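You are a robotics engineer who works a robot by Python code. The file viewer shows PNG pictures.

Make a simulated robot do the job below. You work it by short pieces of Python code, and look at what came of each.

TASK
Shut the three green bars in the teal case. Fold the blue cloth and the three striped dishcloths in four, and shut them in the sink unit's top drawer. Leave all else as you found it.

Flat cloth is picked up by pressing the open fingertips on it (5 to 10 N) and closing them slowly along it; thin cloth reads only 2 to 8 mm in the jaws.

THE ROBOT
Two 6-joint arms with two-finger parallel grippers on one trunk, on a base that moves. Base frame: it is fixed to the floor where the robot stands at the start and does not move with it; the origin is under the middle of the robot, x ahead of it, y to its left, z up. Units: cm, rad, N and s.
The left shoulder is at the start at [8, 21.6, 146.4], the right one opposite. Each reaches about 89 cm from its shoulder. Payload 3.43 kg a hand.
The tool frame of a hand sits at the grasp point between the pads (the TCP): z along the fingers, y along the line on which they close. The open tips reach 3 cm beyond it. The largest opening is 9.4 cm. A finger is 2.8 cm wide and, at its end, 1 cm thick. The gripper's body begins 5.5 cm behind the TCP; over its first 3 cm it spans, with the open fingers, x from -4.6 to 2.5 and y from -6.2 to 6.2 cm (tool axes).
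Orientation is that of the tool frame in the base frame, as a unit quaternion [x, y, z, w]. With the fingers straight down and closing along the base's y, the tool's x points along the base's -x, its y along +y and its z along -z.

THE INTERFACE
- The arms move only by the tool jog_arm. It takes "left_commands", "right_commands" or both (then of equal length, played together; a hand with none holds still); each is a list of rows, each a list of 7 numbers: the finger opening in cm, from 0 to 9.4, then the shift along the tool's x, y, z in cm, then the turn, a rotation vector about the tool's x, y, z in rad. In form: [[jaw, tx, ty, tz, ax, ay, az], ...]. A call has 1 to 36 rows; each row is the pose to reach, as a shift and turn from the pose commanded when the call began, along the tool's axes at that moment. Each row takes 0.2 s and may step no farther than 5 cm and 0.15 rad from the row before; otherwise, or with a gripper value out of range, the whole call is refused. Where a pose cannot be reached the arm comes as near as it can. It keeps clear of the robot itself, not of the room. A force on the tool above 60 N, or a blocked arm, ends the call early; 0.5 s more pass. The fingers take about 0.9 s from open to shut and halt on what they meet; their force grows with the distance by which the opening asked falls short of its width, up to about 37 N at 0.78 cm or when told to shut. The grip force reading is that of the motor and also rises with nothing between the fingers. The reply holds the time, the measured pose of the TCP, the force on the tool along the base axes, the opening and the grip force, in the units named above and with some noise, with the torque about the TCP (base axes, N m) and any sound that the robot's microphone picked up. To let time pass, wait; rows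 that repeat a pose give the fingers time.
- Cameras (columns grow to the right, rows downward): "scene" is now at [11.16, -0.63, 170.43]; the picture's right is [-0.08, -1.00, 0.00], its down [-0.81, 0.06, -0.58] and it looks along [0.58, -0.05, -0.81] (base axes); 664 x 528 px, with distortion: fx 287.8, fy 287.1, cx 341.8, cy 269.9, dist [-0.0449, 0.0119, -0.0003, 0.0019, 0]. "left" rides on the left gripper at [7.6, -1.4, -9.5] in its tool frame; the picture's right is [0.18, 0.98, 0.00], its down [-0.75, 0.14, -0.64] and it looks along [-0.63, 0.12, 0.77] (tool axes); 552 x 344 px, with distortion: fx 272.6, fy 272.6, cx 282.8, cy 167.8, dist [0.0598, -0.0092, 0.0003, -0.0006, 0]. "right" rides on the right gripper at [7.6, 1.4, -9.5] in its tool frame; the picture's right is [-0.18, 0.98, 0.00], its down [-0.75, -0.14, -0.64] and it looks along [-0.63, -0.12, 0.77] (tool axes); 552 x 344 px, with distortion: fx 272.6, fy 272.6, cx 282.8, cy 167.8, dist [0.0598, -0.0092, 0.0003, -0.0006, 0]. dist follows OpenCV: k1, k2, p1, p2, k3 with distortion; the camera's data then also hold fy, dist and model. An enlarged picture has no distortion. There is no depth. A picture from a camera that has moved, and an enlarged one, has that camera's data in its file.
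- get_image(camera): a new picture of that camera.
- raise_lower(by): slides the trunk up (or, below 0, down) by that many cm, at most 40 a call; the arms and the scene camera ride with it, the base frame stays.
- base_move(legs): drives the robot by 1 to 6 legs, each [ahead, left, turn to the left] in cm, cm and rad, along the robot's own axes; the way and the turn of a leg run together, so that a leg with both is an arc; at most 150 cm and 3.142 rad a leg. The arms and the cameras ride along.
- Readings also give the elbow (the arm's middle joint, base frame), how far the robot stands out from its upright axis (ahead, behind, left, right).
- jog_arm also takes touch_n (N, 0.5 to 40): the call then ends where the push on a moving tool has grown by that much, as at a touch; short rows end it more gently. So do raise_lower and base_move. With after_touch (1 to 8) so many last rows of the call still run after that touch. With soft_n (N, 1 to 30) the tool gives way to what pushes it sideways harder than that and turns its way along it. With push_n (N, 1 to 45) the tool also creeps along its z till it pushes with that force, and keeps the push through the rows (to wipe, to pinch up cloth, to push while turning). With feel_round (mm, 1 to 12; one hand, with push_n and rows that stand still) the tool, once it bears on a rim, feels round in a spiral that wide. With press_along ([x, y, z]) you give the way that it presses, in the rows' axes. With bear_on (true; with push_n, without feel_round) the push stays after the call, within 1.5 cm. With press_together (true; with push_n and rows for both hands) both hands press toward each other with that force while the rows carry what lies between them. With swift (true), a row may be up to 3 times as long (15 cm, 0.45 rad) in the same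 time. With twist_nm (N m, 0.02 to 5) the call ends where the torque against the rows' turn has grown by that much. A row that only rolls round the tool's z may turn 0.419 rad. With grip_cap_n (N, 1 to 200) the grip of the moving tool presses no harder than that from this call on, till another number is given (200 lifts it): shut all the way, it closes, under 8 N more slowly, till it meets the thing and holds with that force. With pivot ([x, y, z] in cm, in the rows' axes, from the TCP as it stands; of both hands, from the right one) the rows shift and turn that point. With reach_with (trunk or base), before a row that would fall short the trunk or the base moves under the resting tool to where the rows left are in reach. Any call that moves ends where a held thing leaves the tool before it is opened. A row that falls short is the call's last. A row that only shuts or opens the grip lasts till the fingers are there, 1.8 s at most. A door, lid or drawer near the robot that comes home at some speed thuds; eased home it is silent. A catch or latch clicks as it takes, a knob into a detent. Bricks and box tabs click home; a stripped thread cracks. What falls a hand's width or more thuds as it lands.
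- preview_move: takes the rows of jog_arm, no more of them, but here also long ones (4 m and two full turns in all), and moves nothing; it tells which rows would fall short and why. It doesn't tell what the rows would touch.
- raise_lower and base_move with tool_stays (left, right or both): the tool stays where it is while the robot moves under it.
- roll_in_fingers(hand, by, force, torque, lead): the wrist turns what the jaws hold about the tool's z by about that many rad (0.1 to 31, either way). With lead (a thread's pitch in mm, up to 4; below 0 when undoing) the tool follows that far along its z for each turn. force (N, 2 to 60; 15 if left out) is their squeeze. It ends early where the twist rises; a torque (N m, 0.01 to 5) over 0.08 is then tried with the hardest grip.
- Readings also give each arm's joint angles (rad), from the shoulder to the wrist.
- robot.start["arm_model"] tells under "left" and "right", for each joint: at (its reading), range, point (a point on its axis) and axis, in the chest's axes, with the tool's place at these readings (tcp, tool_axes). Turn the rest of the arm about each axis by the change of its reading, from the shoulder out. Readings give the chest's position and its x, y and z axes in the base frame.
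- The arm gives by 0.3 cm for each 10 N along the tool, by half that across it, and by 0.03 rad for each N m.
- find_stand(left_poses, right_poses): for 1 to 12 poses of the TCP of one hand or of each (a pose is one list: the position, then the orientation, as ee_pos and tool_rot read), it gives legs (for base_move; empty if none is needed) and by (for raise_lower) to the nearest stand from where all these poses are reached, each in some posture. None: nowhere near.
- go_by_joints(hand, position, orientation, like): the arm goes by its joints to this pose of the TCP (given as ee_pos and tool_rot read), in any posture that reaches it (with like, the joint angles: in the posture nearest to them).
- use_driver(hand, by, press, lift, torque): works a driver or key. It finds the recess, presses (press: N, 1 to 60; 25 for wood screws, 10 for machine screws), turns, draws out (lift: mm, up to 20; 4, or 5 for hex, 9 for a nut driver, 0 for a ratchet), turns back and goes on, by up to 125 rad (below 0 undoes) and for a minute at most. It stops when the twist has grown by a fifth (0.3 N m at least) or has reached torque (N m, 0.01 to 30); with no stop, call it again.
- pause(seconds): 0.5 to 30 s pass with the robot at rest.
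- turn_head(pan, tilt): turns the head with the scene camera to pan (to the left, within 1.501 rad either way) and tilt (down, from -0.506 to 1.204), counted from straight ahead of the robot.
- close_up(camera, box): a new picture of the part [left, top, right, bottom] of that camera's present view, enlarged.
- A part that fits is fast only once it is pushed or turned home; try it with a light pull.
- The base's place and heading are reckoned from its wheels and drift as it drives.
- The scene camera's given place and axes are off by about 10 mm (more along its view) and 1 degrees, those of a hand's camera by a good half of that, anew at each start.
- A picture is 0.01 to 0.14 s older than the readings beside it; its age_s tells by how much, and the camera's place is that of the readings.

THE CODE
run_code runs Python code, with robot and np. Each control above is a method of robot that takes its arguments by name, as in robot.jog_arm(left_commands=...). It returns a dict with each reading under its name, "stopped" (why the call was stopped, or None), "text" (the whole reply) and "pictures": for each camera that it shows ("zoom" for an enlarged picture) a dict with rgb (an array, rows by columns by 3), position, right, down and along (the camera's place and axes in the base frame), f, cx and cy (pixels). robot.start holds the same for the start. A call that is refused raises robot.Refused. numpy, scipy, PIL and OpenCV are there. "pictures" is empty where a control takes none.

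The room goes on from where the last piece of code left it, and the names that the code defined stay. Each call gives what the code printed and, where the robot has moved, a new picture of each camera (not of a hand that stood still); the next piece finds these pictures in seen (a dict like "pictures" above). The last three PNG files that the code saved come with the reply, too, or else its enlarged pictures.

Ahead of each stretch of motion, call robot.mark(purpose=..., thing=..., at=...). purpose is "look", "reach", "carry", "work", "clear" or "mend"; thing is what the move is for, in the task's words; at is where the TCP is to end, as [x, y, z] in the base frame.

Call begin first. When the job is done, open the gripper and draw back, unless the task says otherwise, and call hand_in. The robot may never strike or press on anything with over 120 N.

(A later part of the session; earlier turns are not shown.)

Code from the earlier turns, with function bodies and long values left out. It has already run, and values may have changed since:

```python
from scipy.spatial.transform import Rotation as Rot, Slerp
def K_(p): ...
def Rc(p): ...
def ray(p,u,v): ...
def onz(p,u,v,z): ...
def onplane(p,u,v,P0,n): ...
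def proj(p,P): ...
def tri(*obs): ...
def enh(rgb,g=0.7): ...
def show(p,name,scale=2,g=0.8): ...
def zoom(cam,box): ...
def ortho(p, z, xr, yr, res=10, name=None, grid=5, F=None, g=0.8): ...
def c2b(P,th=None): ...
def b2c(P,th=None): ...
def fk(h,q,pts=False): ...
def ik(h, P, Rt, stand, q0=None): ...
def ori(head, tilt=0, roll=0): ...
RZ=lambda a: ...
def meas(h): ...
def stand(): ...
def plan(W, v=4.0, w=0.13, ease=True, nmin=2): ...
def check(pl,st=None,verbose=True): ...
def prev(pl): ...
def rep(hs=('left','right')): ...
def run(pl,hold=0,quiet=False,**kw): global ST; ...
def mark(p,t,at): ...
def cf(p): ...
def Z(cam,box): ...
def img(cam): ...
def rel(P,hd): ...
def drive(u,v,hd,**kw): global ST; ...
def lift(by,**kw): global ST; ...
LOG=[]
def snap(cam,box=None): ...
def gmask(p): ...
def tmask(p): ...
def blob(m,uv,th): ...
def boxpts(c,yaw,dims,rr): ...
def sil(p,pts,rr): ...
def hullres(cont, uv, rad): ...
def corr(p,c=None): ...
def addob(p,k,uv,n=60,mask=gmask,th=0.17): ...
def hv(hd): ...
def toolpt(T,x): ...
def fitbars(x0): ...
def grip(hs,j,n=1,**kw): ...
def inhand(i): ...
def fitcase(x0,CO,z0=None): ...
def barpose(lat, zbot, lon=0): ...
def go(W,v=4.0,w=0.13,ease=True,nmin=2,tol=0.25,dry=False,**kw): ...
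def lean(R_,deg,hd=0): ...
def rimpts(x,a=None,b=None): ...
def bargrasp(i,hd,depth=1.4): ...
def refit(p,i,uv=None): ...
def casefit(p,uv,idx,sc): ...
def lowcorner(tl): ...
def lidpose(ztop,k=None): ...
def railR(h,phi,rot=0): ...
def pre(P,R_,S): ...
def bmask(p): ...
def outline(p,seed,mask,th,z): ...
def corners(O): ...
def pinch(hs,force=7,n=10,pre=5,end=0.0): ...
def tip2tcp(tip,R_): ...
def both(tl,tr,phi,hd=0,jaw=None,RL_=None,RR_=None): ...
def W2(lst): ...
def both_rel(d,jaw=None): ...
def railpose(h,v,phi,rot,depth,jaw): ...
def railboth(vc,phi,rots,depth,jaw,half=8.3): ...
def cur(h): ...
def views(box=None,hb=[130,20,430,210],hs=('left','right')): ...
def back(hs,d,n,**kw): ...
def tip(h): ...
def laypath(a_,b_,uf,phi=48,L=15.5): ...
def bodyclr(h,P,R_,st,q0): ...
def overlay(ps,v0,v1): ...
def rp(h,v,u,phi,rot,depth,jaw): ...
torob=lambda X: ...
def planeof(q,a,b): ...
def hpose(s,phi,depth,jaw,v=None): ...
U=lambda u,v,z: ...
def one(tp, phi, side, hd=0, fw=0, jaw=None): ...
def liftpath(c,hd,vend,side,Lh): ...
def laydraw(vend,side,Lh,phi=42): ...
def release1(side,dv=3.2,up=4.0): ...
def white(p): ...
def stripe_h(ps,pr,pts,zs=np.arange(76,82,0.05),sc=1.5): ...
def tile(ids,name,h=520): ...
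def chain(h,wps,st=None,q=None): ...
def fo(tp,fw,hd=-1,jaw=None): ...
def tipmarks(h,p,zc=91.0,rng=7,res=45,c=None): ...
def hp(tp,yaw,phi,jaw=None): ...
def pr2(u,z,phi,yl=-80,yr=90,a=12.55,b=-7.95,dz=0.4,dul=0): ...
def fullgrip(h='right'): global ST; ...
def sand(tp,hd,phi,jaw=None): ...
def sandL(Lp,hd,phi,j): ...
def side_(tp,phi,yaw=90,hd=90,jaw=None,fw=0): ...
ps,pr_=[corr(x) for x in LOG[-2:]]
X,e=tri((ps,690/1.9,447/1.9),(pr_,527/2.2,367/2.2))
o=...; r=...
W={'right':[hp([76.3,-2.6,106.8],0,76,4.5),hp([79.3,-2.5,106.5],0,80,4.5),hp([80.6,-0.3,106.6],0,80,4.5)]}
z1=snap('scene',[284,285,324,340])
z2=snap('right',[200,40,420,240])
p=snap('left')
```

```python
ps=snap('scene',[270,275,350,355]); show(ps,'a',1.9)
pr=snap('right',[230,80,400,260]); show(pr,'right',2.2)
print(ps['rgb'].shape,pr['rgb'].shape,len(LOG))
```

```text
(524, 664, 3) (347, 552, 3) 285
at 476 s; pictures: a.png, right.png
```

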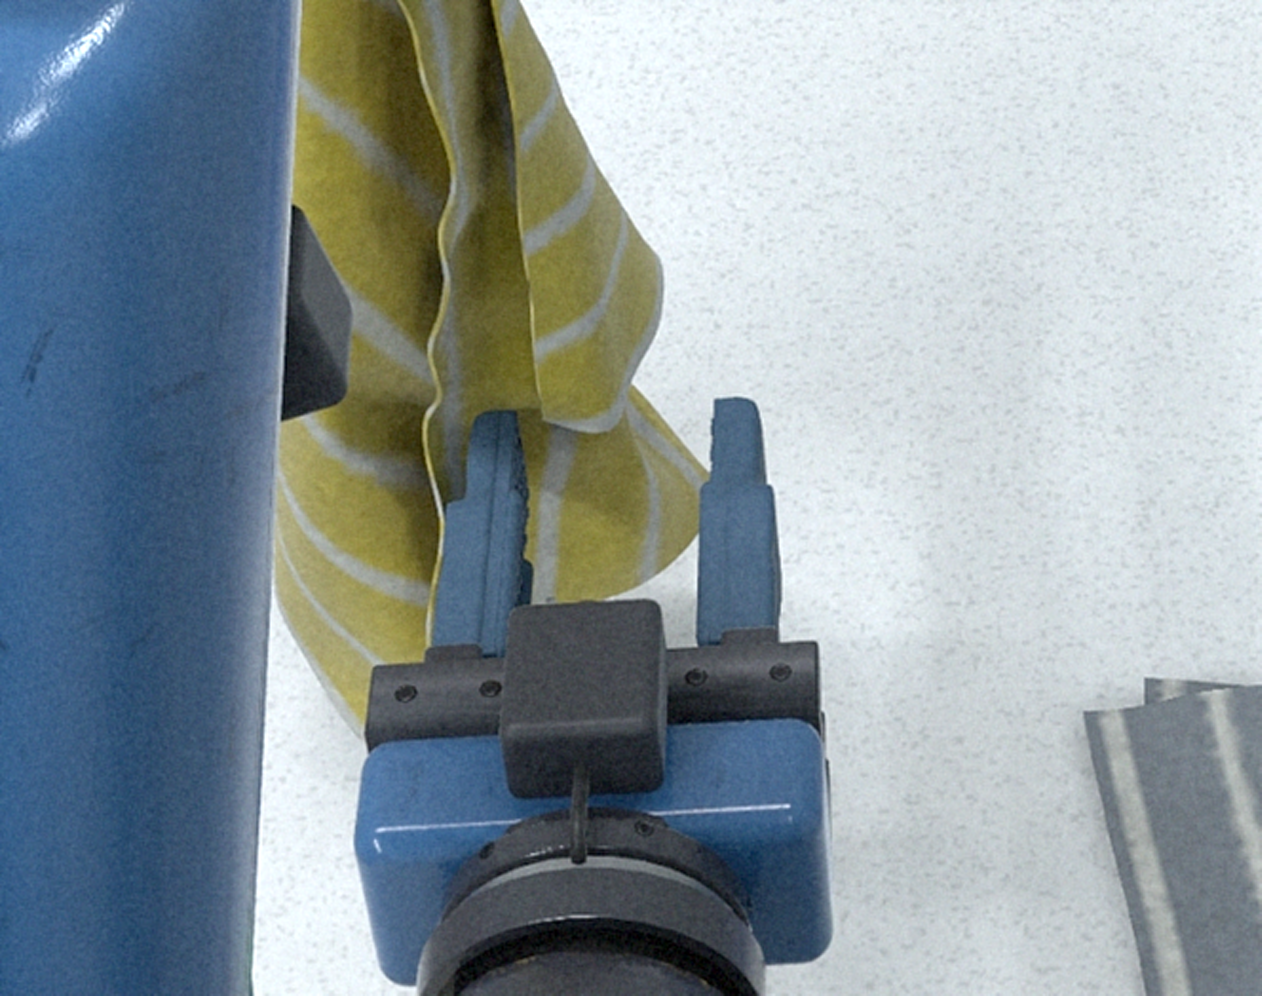

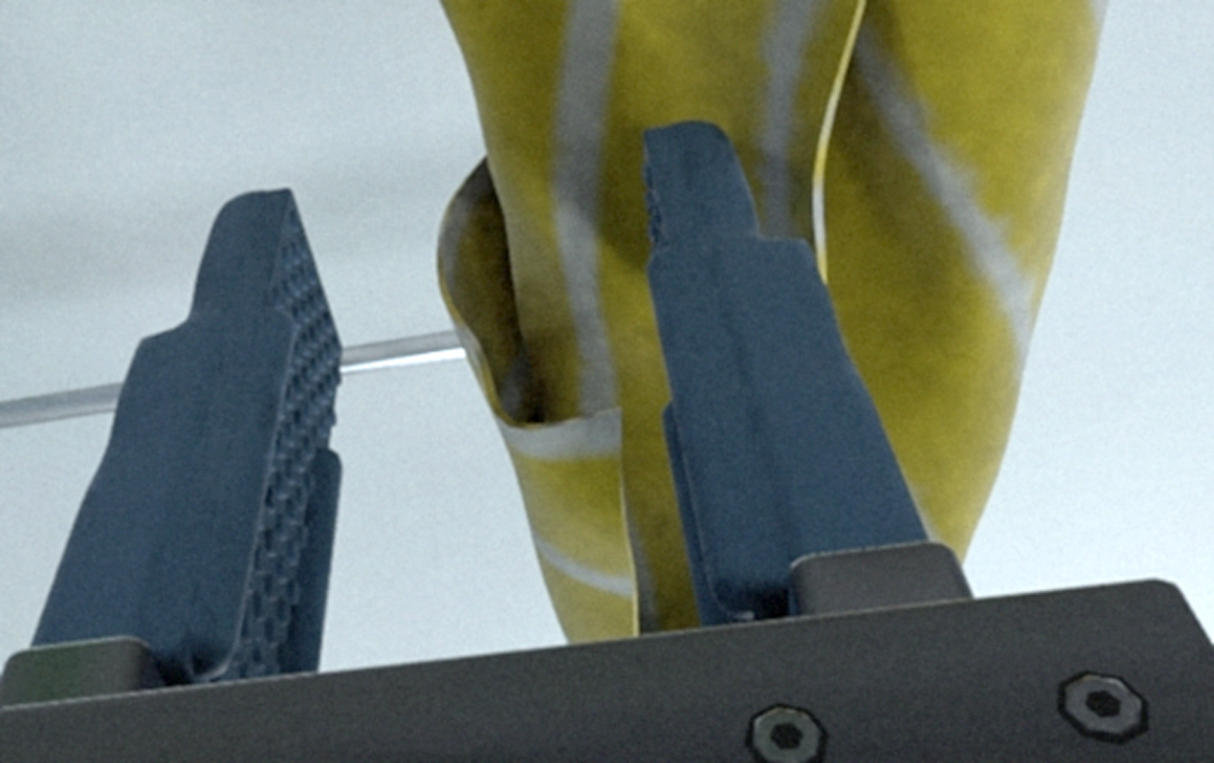

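```python
def T(a,b): return tri((ps,a[0]/1.9,a[1]/1.9),(pr,b[0]/2.2,b[1]/2.2))
print('corner',T((541,420),(620,408)))
print('bend',T((607,432),(520,425)))
print('far',T((662,285),(440,250)))
print('stripe2 end',T((535,352),(632,585)))
print('Ltip',T((518,412),(648,132)), 'Rtip',T((716,400),(290,190)))
P,R_=cur('right'); 
for s in (1,-1):
    for x in (1.4,-1.4):
        X=P+R_@[x,s*2.23,3]; print(s,x,X,proj(ps,X[None])*1.9,proj(pr,X[None])*2.2)
```

```text
corner (array([ 80.012,   0.744, 109.43 ]), [0.35, 0.35])
bend (array([ 79.733,  -0.651, 109.299]), [0.44, 0.44])
far (array([ 84.358,  -1.819, 108.667]), [0.42, 0.42])
stripe2 end (array([ 79.821,   0.573, 112.257]), [0.34, 0.34])
Ltip (array([ 82.301,   1.65 , 106.579]), [0.35, 0.35]) Rtip (array([ 82.423,  -3.215, 106.607]), [0.18, 0.18])
1 1.4 [ 80.357   1.93  105.221] [[493.8   515.143]] [[645.687  71.171]]
1 -1.4 [ 80.843   1.93  107.979] [[481.602 430.221]] [[665.135 268.979]]
-1 1.4 [ 80.357  -2.53  105.221] [[683.409 505.772]] [[271.964 135.846]]
-1 -1.4 [ 80.843  -2.53  107.979] [[675.135 420.842]] [[332.792 319.821]]
at 476 s; pictures: none, as the robot has not moved
```

```python
cs,cr=corr(ps),corr(pr)
def T(a,b): return tri((cs,a[0]/1.9,a[1]/1.9),(cr,b[0]/2.2,b[1]/2.2))
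print('corner',T((541,420),(620,408)))
print('bend',T((607,432),(520,425)))
print('far',T((662,285),(440,250)))
print('stripe2 end',T((535,352),(632,585)))
for s in (1,-1):
    for x in (1.4,-1.4):
        X=P+R_@[x,s*2.23,3]; print(s,x,X,proj(cs,X[None])*1.9,proj(cr,X[None])*2.2)
```

```text
corner (array([ 79.652,   1.281, 108.763]), [0.11, 0.11])
bend (array([ 79.337,  -0.145, 108.609]), [0.04, 0.04])
far (array([ 84.007,  -1.294, 107.901]), [0.07, 0.07])
stripe2 end (array([ 79.432,   1.105, 111.664]), [0.11, 0.11])
1 1.4 [ 80.357   1.93  105.221] [[535.28  483.229]] [[644.082 133.24 ]]
1 -1.4 [ 80.843   1.93  107.979] [[523.436 398.408]] [[660.453 310.321]]
-1 1.4 [ 80.357  -2.53  105.221] [[723.606 474.128]] [[299.682 188.99 ]]
-1 -1.4 [ 80.843  -2.53  107.979] [[715.646 389.272]] [[351.481 355.342]]
at 476 s; pictures: none, as the robot has not moved
```

```python
mark('reach','yellow striped dishcloth',[78.2,0,110.5])
go({'right':[hp([80.7,0.0,107.6],0,80,4.5),hp([81.2,0.0,110.0],0,80,4.5)]},v=1.2)
ps=snap('scene',[270,270,350,350]); show(ps,'a',1.9)
pr=snap('right',[230,80,400,260]); show(pr,'right',2.2)
```

```text
right P [ 78.252   0.009 110.51 ] z [ 0.984  0.003 -0.176] F [-5.983  4.552 -0.6  ] open 4.46 grip 0.1 q [-0.731  0.119  0.     1.546 -1.237 -0.833  1.274]
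stand [ 20.732  -7.474   0.062 150.39 ] stopped: None t 476.8 []
at 478 s; pictures: scene, right, a.png, right.png
```

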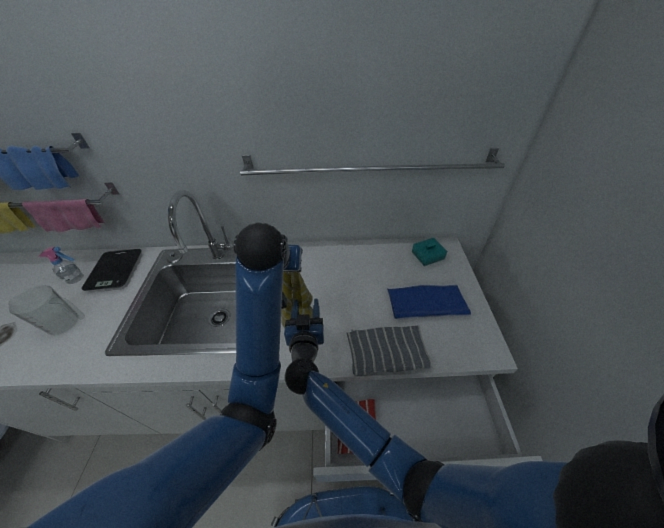

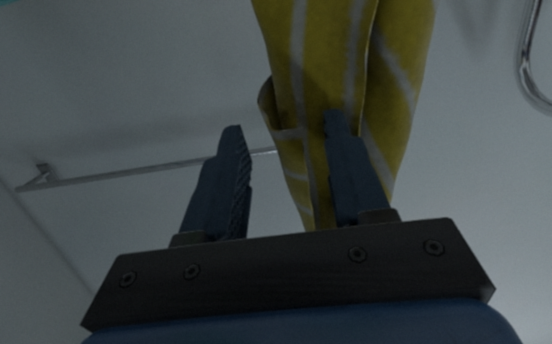

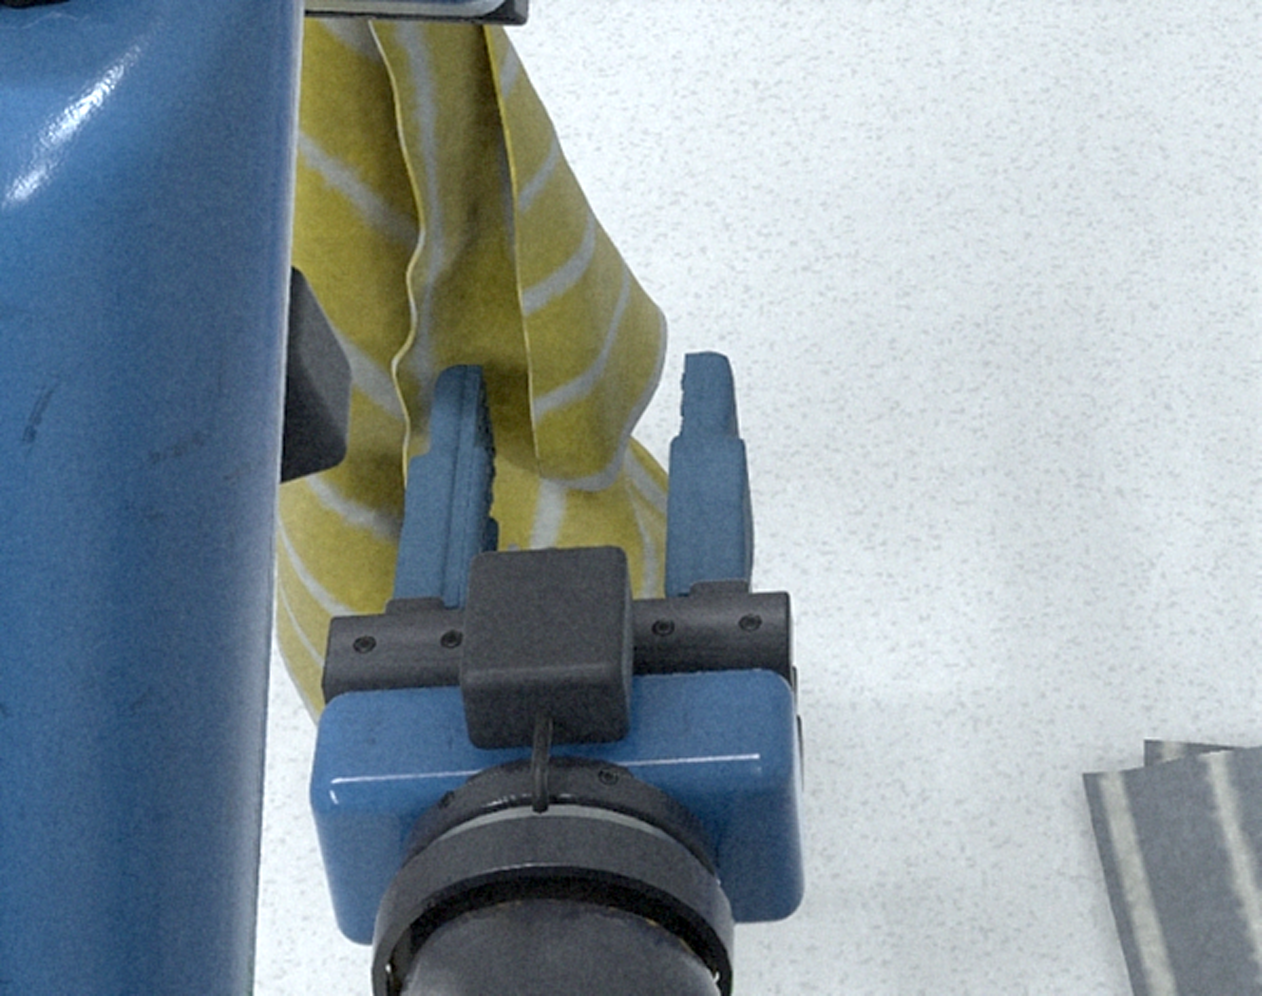

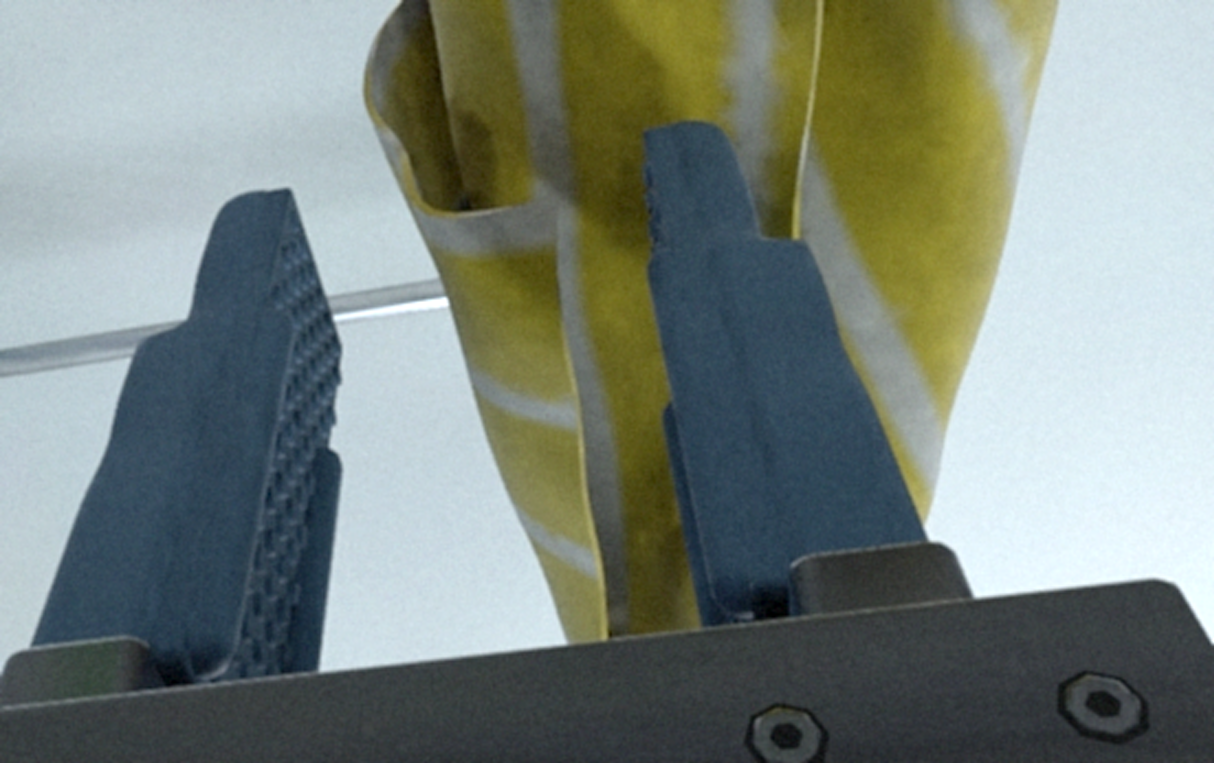

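```python
mark('reach','yellow striped dishcloth',cur('right')[0])
pl={'right':dict(rows=np.array([[j,0,0,0,0,0,0] for j in (3.4,2.3,1.2,0,0)],float),P=[cur('right')[0]],R=[cur('right')[1]])}
run(pl); fullgrip('right')
ps=snap('scene',[270,270,350,350]); show(ps,'a',1.9)
pr=snap('right',[230,80,400,260]); show(pr,'right',2.2)
```

```text
right P [ 78.291  -0.068 110.53 ] z [ 0.985  0.001 -0.171] F [-5.474  4.576  0.9  ] open 0.28 grip 4.7 q [-0.73   0.119  0.     1.543 -1.25  -0.829  1.283]
stand [ 20.722  -7.472   0.062 150.39 ] stopped: None t 484.1 []
right P [ 78.272  -0.055 110.52 ] z [ 0.985  0.001 -0.171] F [-6.028  4.255  1.5  ] open 0.21 grip 36.4 q [-0.73   0.119  0.     1.545 -1.248 -0.829  1.283]
stand [ 20.722  -7.472   0.062 150.39 ] stopped: None t 485.6 []
at 487 s; pictures: scene, right, a.png, right.png
```

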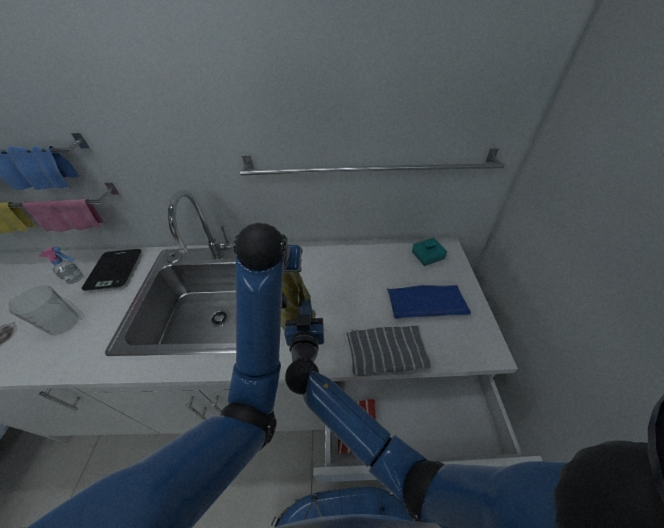

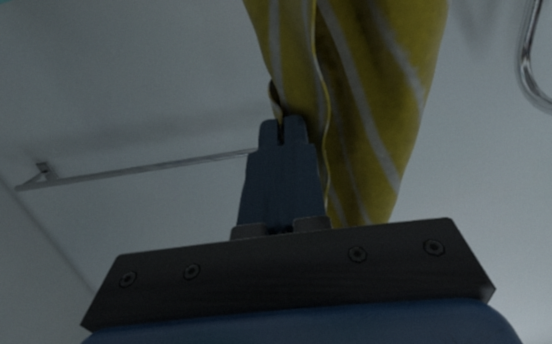

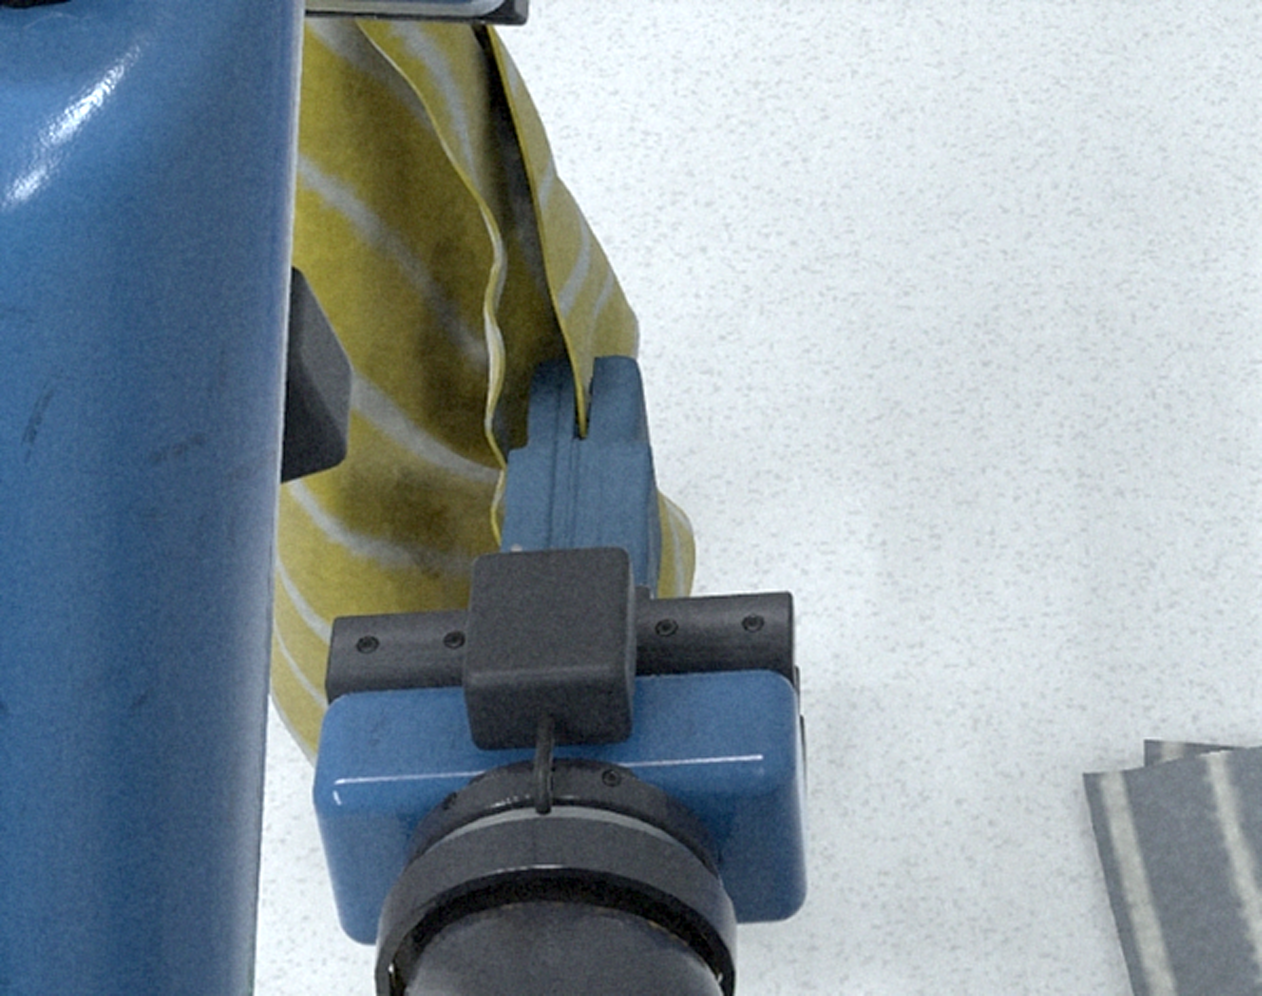

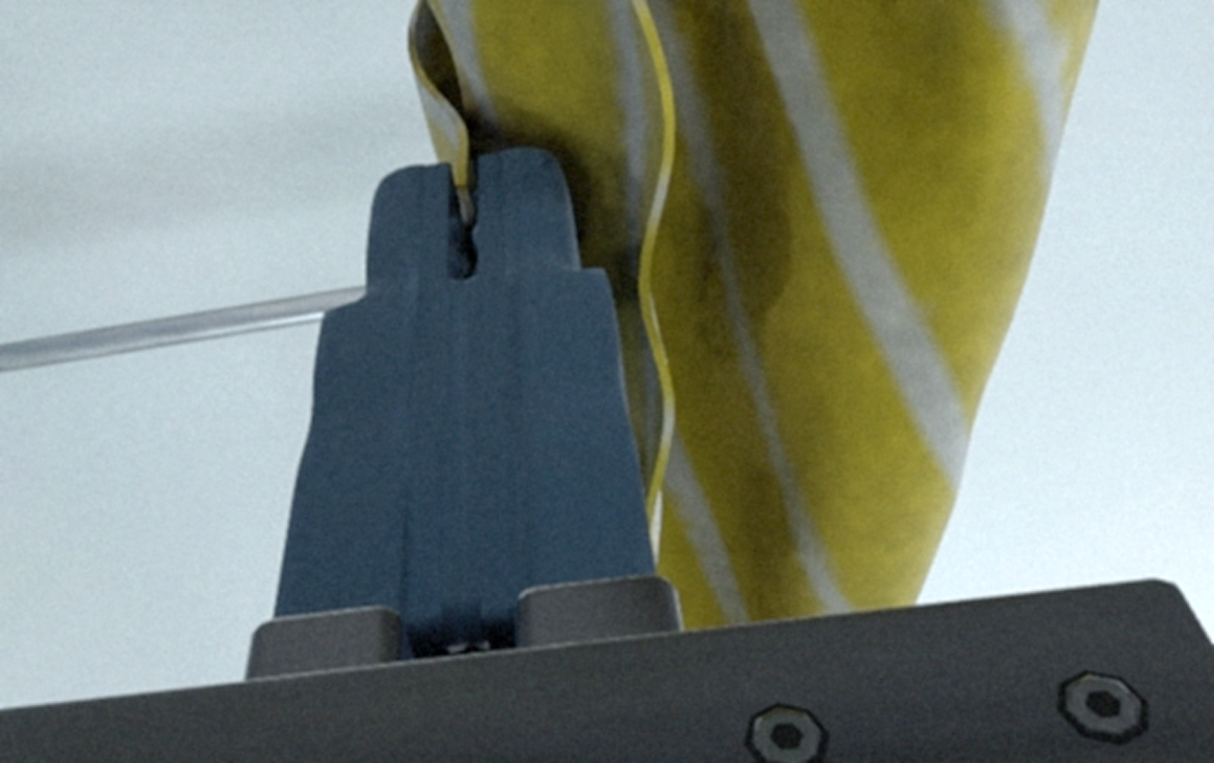

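```python
print(tip('left'),tip('right'),np.linalg.norm(tip('left')-tip('right')))
from scipy.spatial.transform import Slerp
def slerp(Ra,Rb,s): return Slerp([0,1],Rot.from_matrix([Ra,Rb]))(s).as_matrix()
L0,R0=tip('left'),tip('right'); RL0,RR0=cur('left')[1],cur('right')[1]
D=16.8
Lf,Rf=pr2(72,124,42,yl=-95,yr=92,a=2.3+D/2,b=2.3-D/2)
M0=(L0+R0)/2; M1=np.array([72,2.3,124.]); e0=(L0-R0)/np.linalg.norm(L0-R0); e1=np.array([0,1,0.02])
lst=[]
for s in (0.25,0.5,0.75,1):
    M=M0+(M1-M0)*np.array([s**1.5,s,s**0.8]); th0=np.arctan2(e0[2],e0[1]); th=th0*(1-s)+0.02*s
    e=np.array([e0[0]*(1-s),np.cos(th),np.sin(th)]); e/=np.linalg.norm(e)
    RL=slerp(RL0,Lf[1],s); RR=slerp(RR0,Rf[1],s)
    lst.append(((tip2tcp(M+e*D/2,RL),RL,None),(tip2tcp(M-e*D/2,RR),RR,None))); print(M+e*D/2,M-e*D/2)
pl=go(W2(lst),v=2.2,w=0.11,dry=True)
d=[np.linalg.norm(pl['left']['P'][i]+3*pl['left']['R'][i][:,2]-pl['right']['P'][i]-3*pl['right']['R'][i][:,2]) for i in range(len(pl['left']['P']))]; print(np.round(d,1))
```

```text
[ 80.   3. 127.] [ 81.228  -0.052 110.007] 17.308353808585004
[ 79.091   5.856 127.592] [ 79.984  -2.494 113.041]
[ 77.271   8.272 127.11 ] [ 77.866  -4.498 116.21 ]
[ 74.87    9.944 125.854] [ 75.168  -5.757 119.886]
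[ 72.     10.698 124.168] [ 72.     -6.098 123.832]
left n 18 err 0.00 row 0 wrist min -1.99 max -1.91 elbow 2.10..2.44 q end [-0.194  0.195  0.     2.444 -0.093 -1.909 -1.591]
right n 18 err 0.00 row 2 wrist min -1.92 max -0.81 elbow 1.56..2.27 q end [-0.645  0.293  0.     2.268 -0.48  -1.92  -1.217]
left rows 18 ik err 0.00 max dq 0.11 q end [-0.194  0.195  0.     2.444 -0.093 -1.909 -1.591] elbow [ 37.907  13.137 115.571] arm low over counter 140.7 cam low 132.5
right rows 18 ik err 0.00 max dq 0.22 q end [-0.645  0.293  0.     2.268 -0.48  -1.92  -1.217] elbow [ 40.679 -19.408 116.782] arm low over counter None cam low 105.0
every row is in reach
[17.3 17.1 17.  16.9 16.8 16.8 16.8 16.8 16.8 16.8 16.9 16.9 16.8 16.7 16.6 16.7 16.8 16.8]
at 487 s; pictures: scene
```

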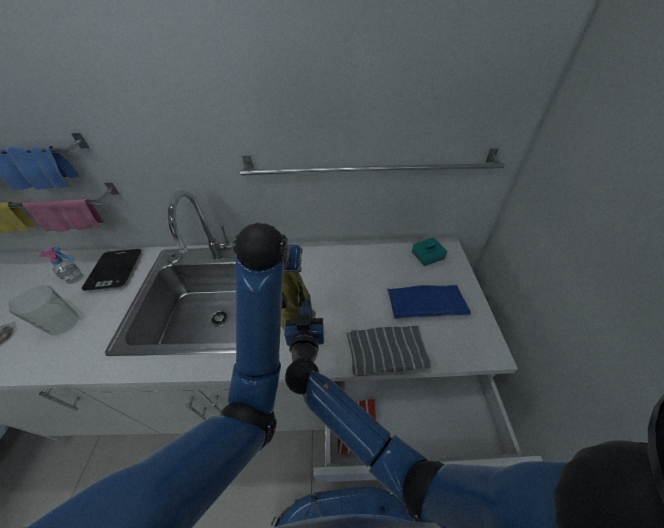

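```python
mark('work','yellow striped dishcloth',lst[-1][1][0])
go(W2(lst),v=2.2,w=0.11)
p=snap('scene',[225,245,385,405]); show(p,'a',1.6)
p=snap('left'); show(p,'left',1.7); p=snap('right'); show(p,'right',1.7)
```

```text
left P [ 69.929  10.723 126.49 ] z [ 0.669  0.003 -0.743] F [ 2.16 -0.43  0.7 ] open 0.09 grip 37.0 q [-0.195  0.197  0.     2.447 -0.096 -1.915 -1.595]
right P [ 70.002  -6.079 126.06 ] z [ 0.666 -0.003 -0.746] F [-4.088  3.05  -0.4  ] open 0.21 grip 36.6 q [-0.644  0.297  0.     2.265 -0.48  -1.927 -1.216]
stand [ 20.705  -7.449   0.062 150.39 ] stopped: None t 490.4 []
at 492 s; pictures: scene, right, left, a.png, left.png, right.png
```

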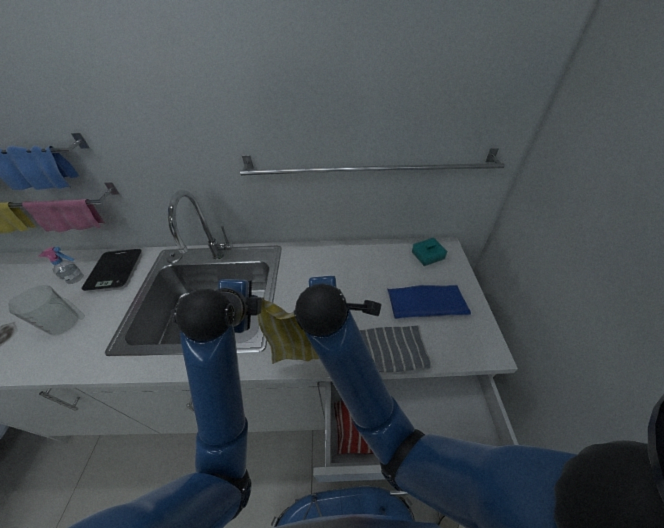

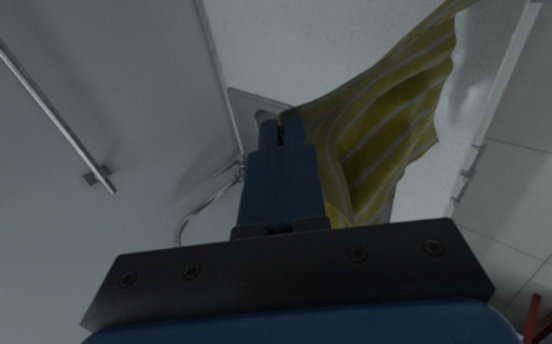

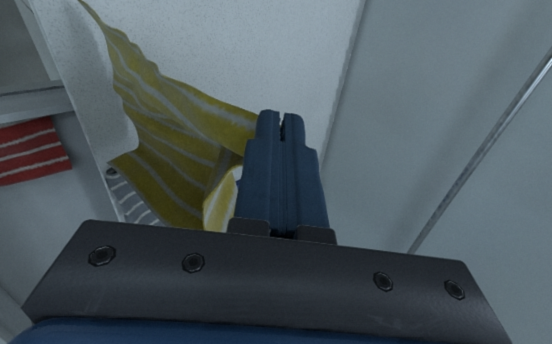

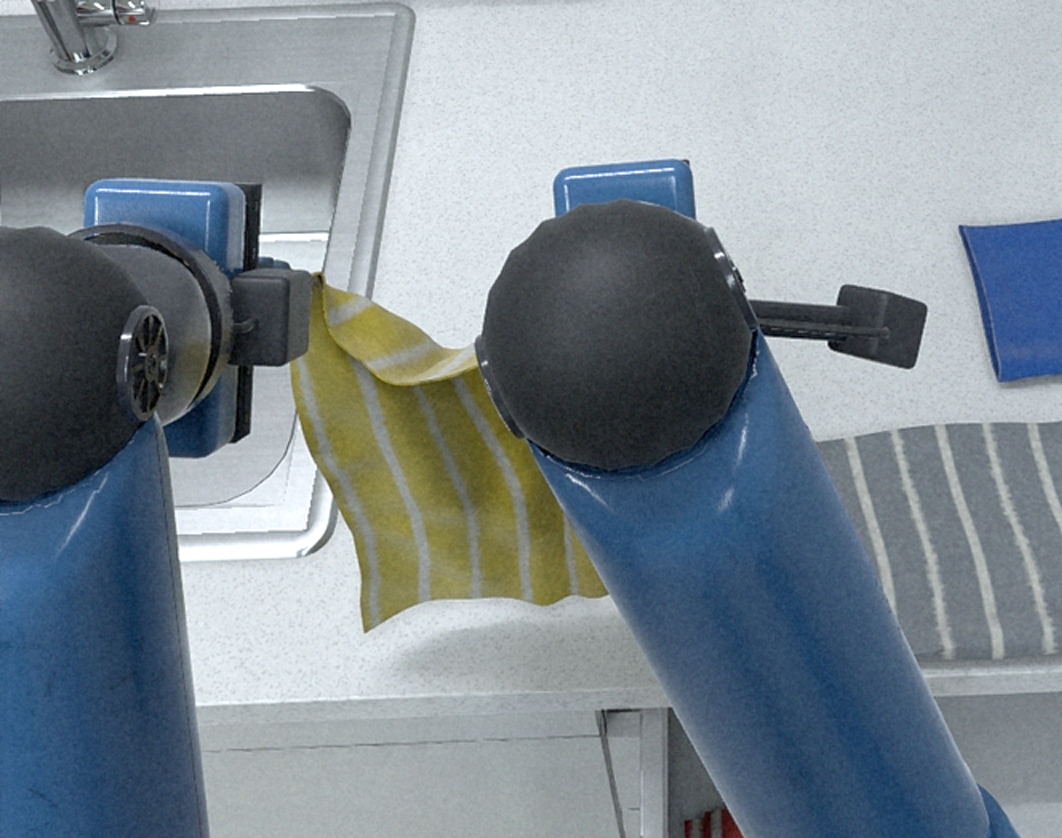

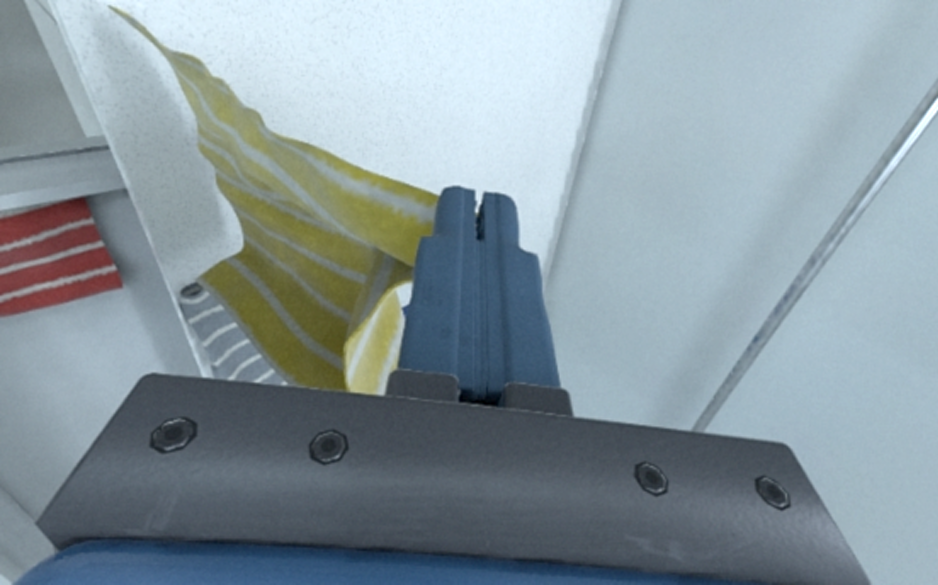

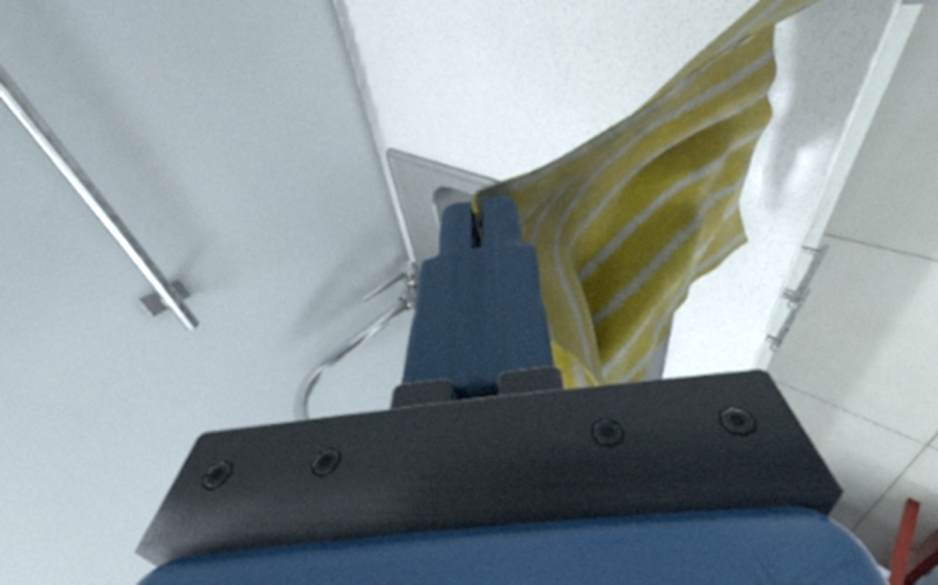

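```python
cs,cl,cr=[corr(p) for p in LOG[-3:]]
print('BL',tri((cs,366/1.6,632/1.6),(cl,110/1.7,8/1.7),(cr,746/1.7,240/1.7)))
print('BR on plane',[onz(cl,193/1.7,283/1.7,z) for z in (94,95,96)])
for px in [(320,275),(330,335),(380,380),(420,383),(470,368)]:
    print([np.round(onz(cs,px[0]/1.6,px[1]/1.6,z),1) for z in (124,122,120)])
p=snap('left',[150,100,300,240]); show(p,'left',2); p=snap('right',[260,90,410,240]); show(p,'right',2)
```

```text
BL (array([69.785, 11.099, 94.746]), [0.51, 0.3, 0.54])
BR on plane [array([ 68.524, -10.137,  94.   ]), array([68.387, -9.398, 95.   ]), array([68.25 , -8.659, 96.   ])]
[array([ 72.3,   8.4, 124. ]), array([ 73.8,   9. , 122. ]), array([ 75.4,   9.6, 120. ])]
[array([ 69. ,   7.5, 124. ]), array([ 70.5,   8.1, 122. ]), array([ 71.9,   8.7, 120. ])]
[array([ 66.7,   5.2, 124. ]), array([ 68. ,   5.7, 122. ]), array([ 69.4,   6.2, 120. ])]
[array([ 66.4,   3.5, 124. ]), array([ 67.8,   3.9, 122. ]), array([ 69.1,   4.4, 120. ])]
[array([ 67. ,   1.5, 124. ]), array([ 68.4,   1.9, 122. ]), array([ 69.8,   2.2, 120. ])]
at 493 s; pictures: left.png, right.png
```

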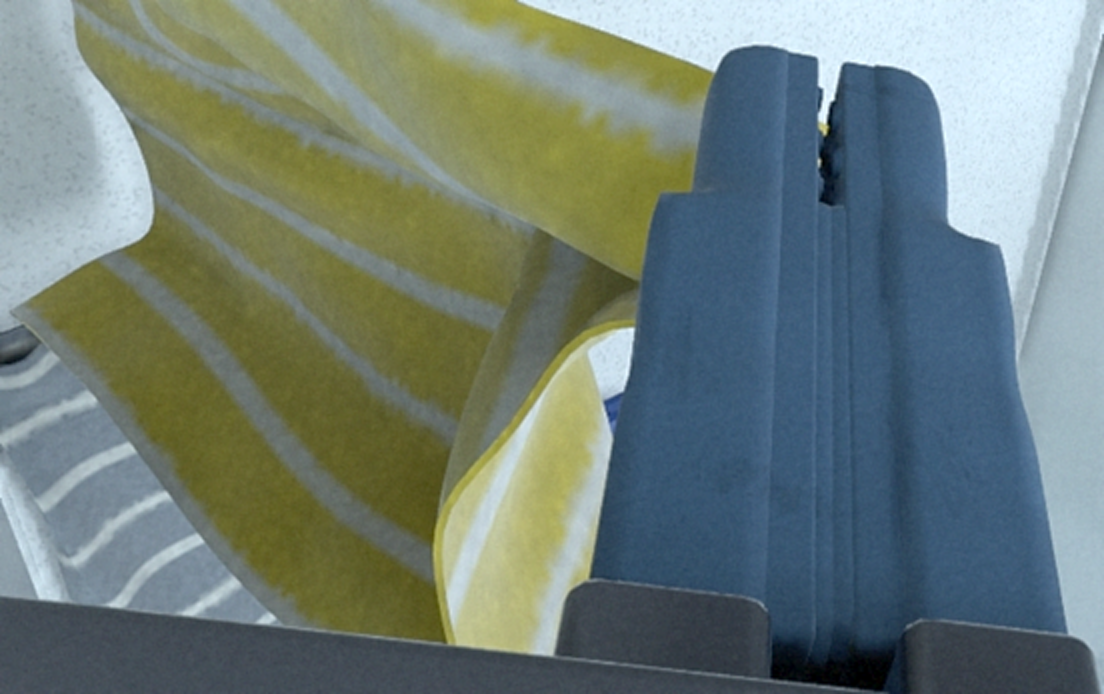

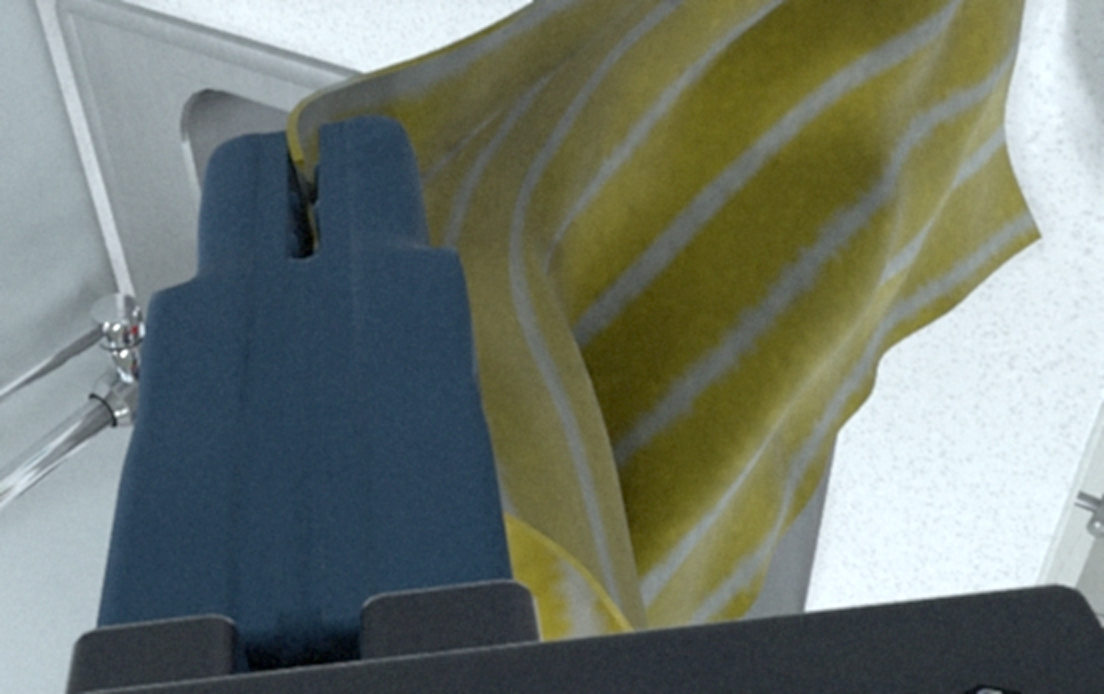

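```python
a=pr2(70,122.5,44,yl=-95,yr=92,a=14.0,b=-7.3)
mark('work','yellow striped dishcloth',a[1][0])
go(W2([a]),v=0.8,touch_n=9)
p=snap('scene',[225,245,385,405]); show(p,'a',1.6)
p=snap('left'); show(p,'left',1.7); p=snap('right'); show(p,'right',1.7)
```

```text
left P [ 67.847  13.993 124.9  ] z [ 0.694  0.001 -0.72 ] F [ 1.887 -0.894 -0.1  ] open 0.09 grip 36.7 q [-0.082  0.079  0.     2.513 -0.014 -1.826 -1.646]
right P [ 67.897  -7.286 124.51 ] z [ 0.693 -0.002 -0.721] F [-3.866  2.51   0.2  ] open 0.21 grip 36.6 q [-0.668  0.19   0.     2.337 -0.506 -1.868 -1.185]
stand [ 20.691  -7.478   0.062 150.39 ] stopped: None t 495.4 []
at 496 s; pictures: scene, right, left, a.png, left.png, right.png
```

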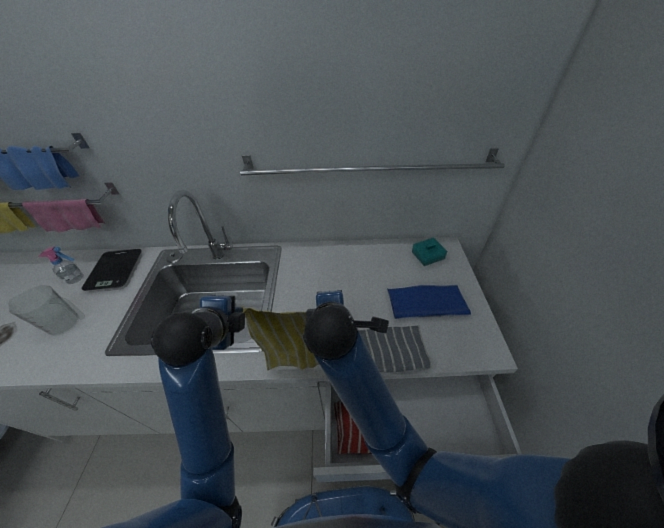

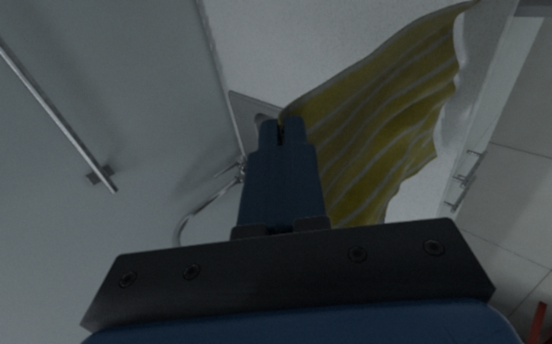

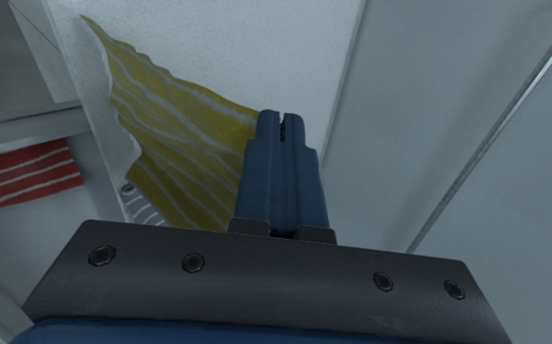

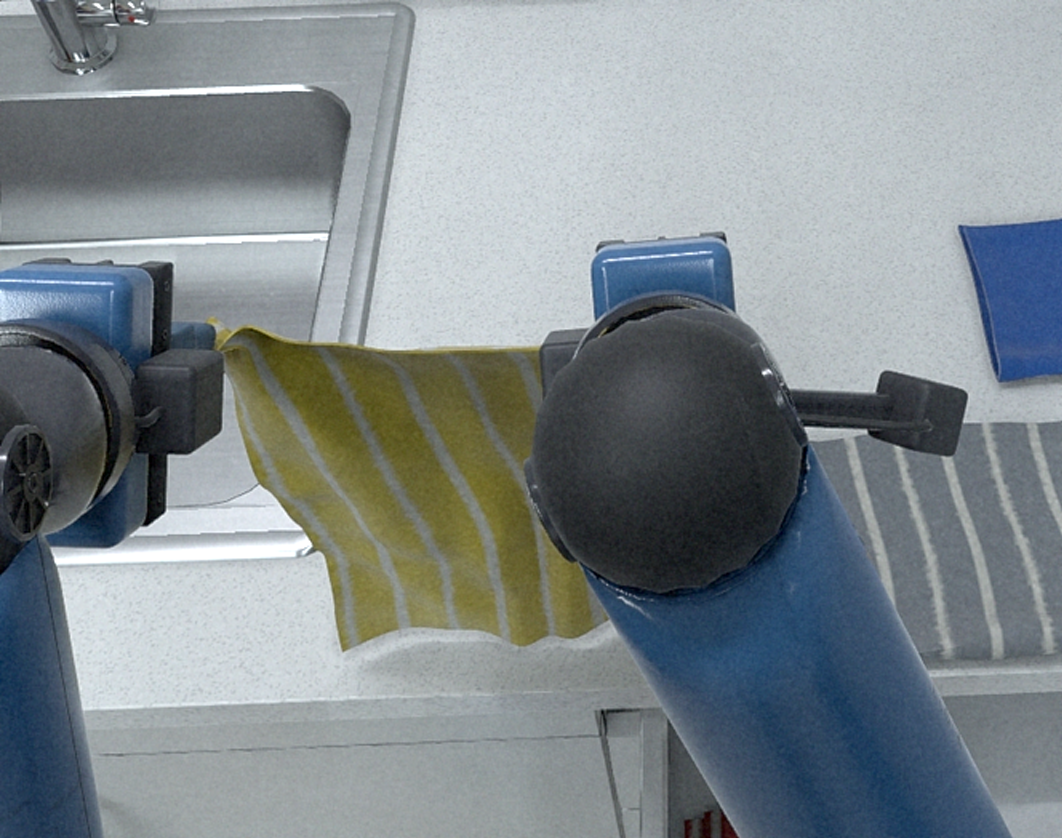

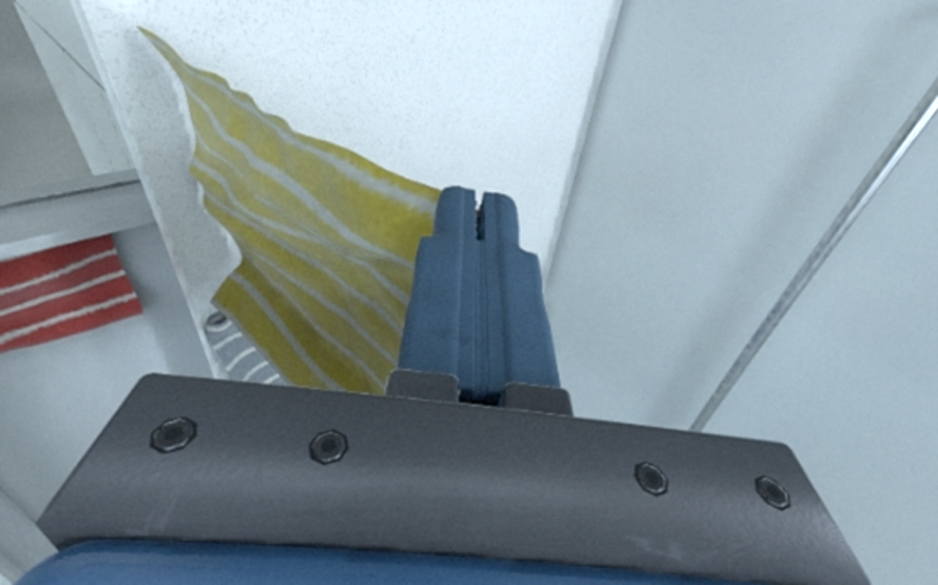

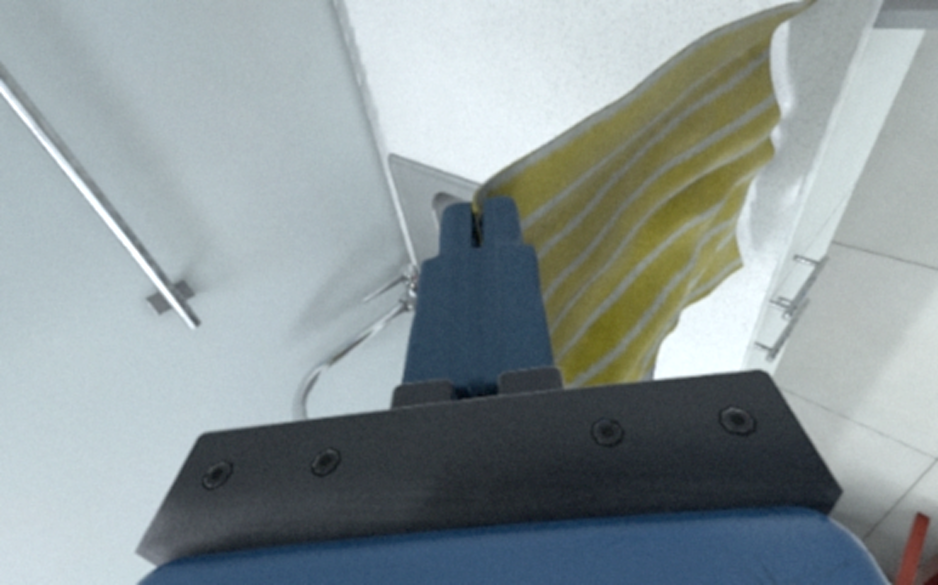

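```python
cs,cl,cr=[corr(p) for p in LOG[-3:]]
print('BL',tri((cs,343/1.6,651/1.6),(cl,138/1.7,27/1.7),(cr,742/1.7,266/1.7)))
print('BR',tri((cl,211/1.7,300/1.7),(cr,812/1.7,2/1.7)))
for px in [(343,651),(410,628),(460,630),(520,645),(550,635),(575,637),(605,622)]:
    print(px,np.round(onz(cs,px[0]/1.6,px[1]/1.6,92.5),1))
p=snap('scene',[225,285,275,335]); show(p,'a',1.4)
p=snap('left',[60,0,200,200]); show(p,'left',2); p=snap('right',[380,0,520,180]); show(p,'right',2)
```

```text
BL (array([69.388, 12.979, 92.872]), [0.23, 0.33, 0.11])
BR (array([68.55 , -7.959, 94.525]), [0.56, 0.56])
(343, 651) [69.3 13.1 92.5]
(410, 628) [70.5  9.3 92.5]
(460, 630) [70.2  6.4 92.5]
(520, 645) [69.1  2.9 92.5]
(550, 635) [69.6  1.2 92.5]
(575, 637) [69.4 -0.3 92.5]
(605, 622) [70.2 -2.  92.5]
at 496 s; pictures: a.png, left.png, right.png
```

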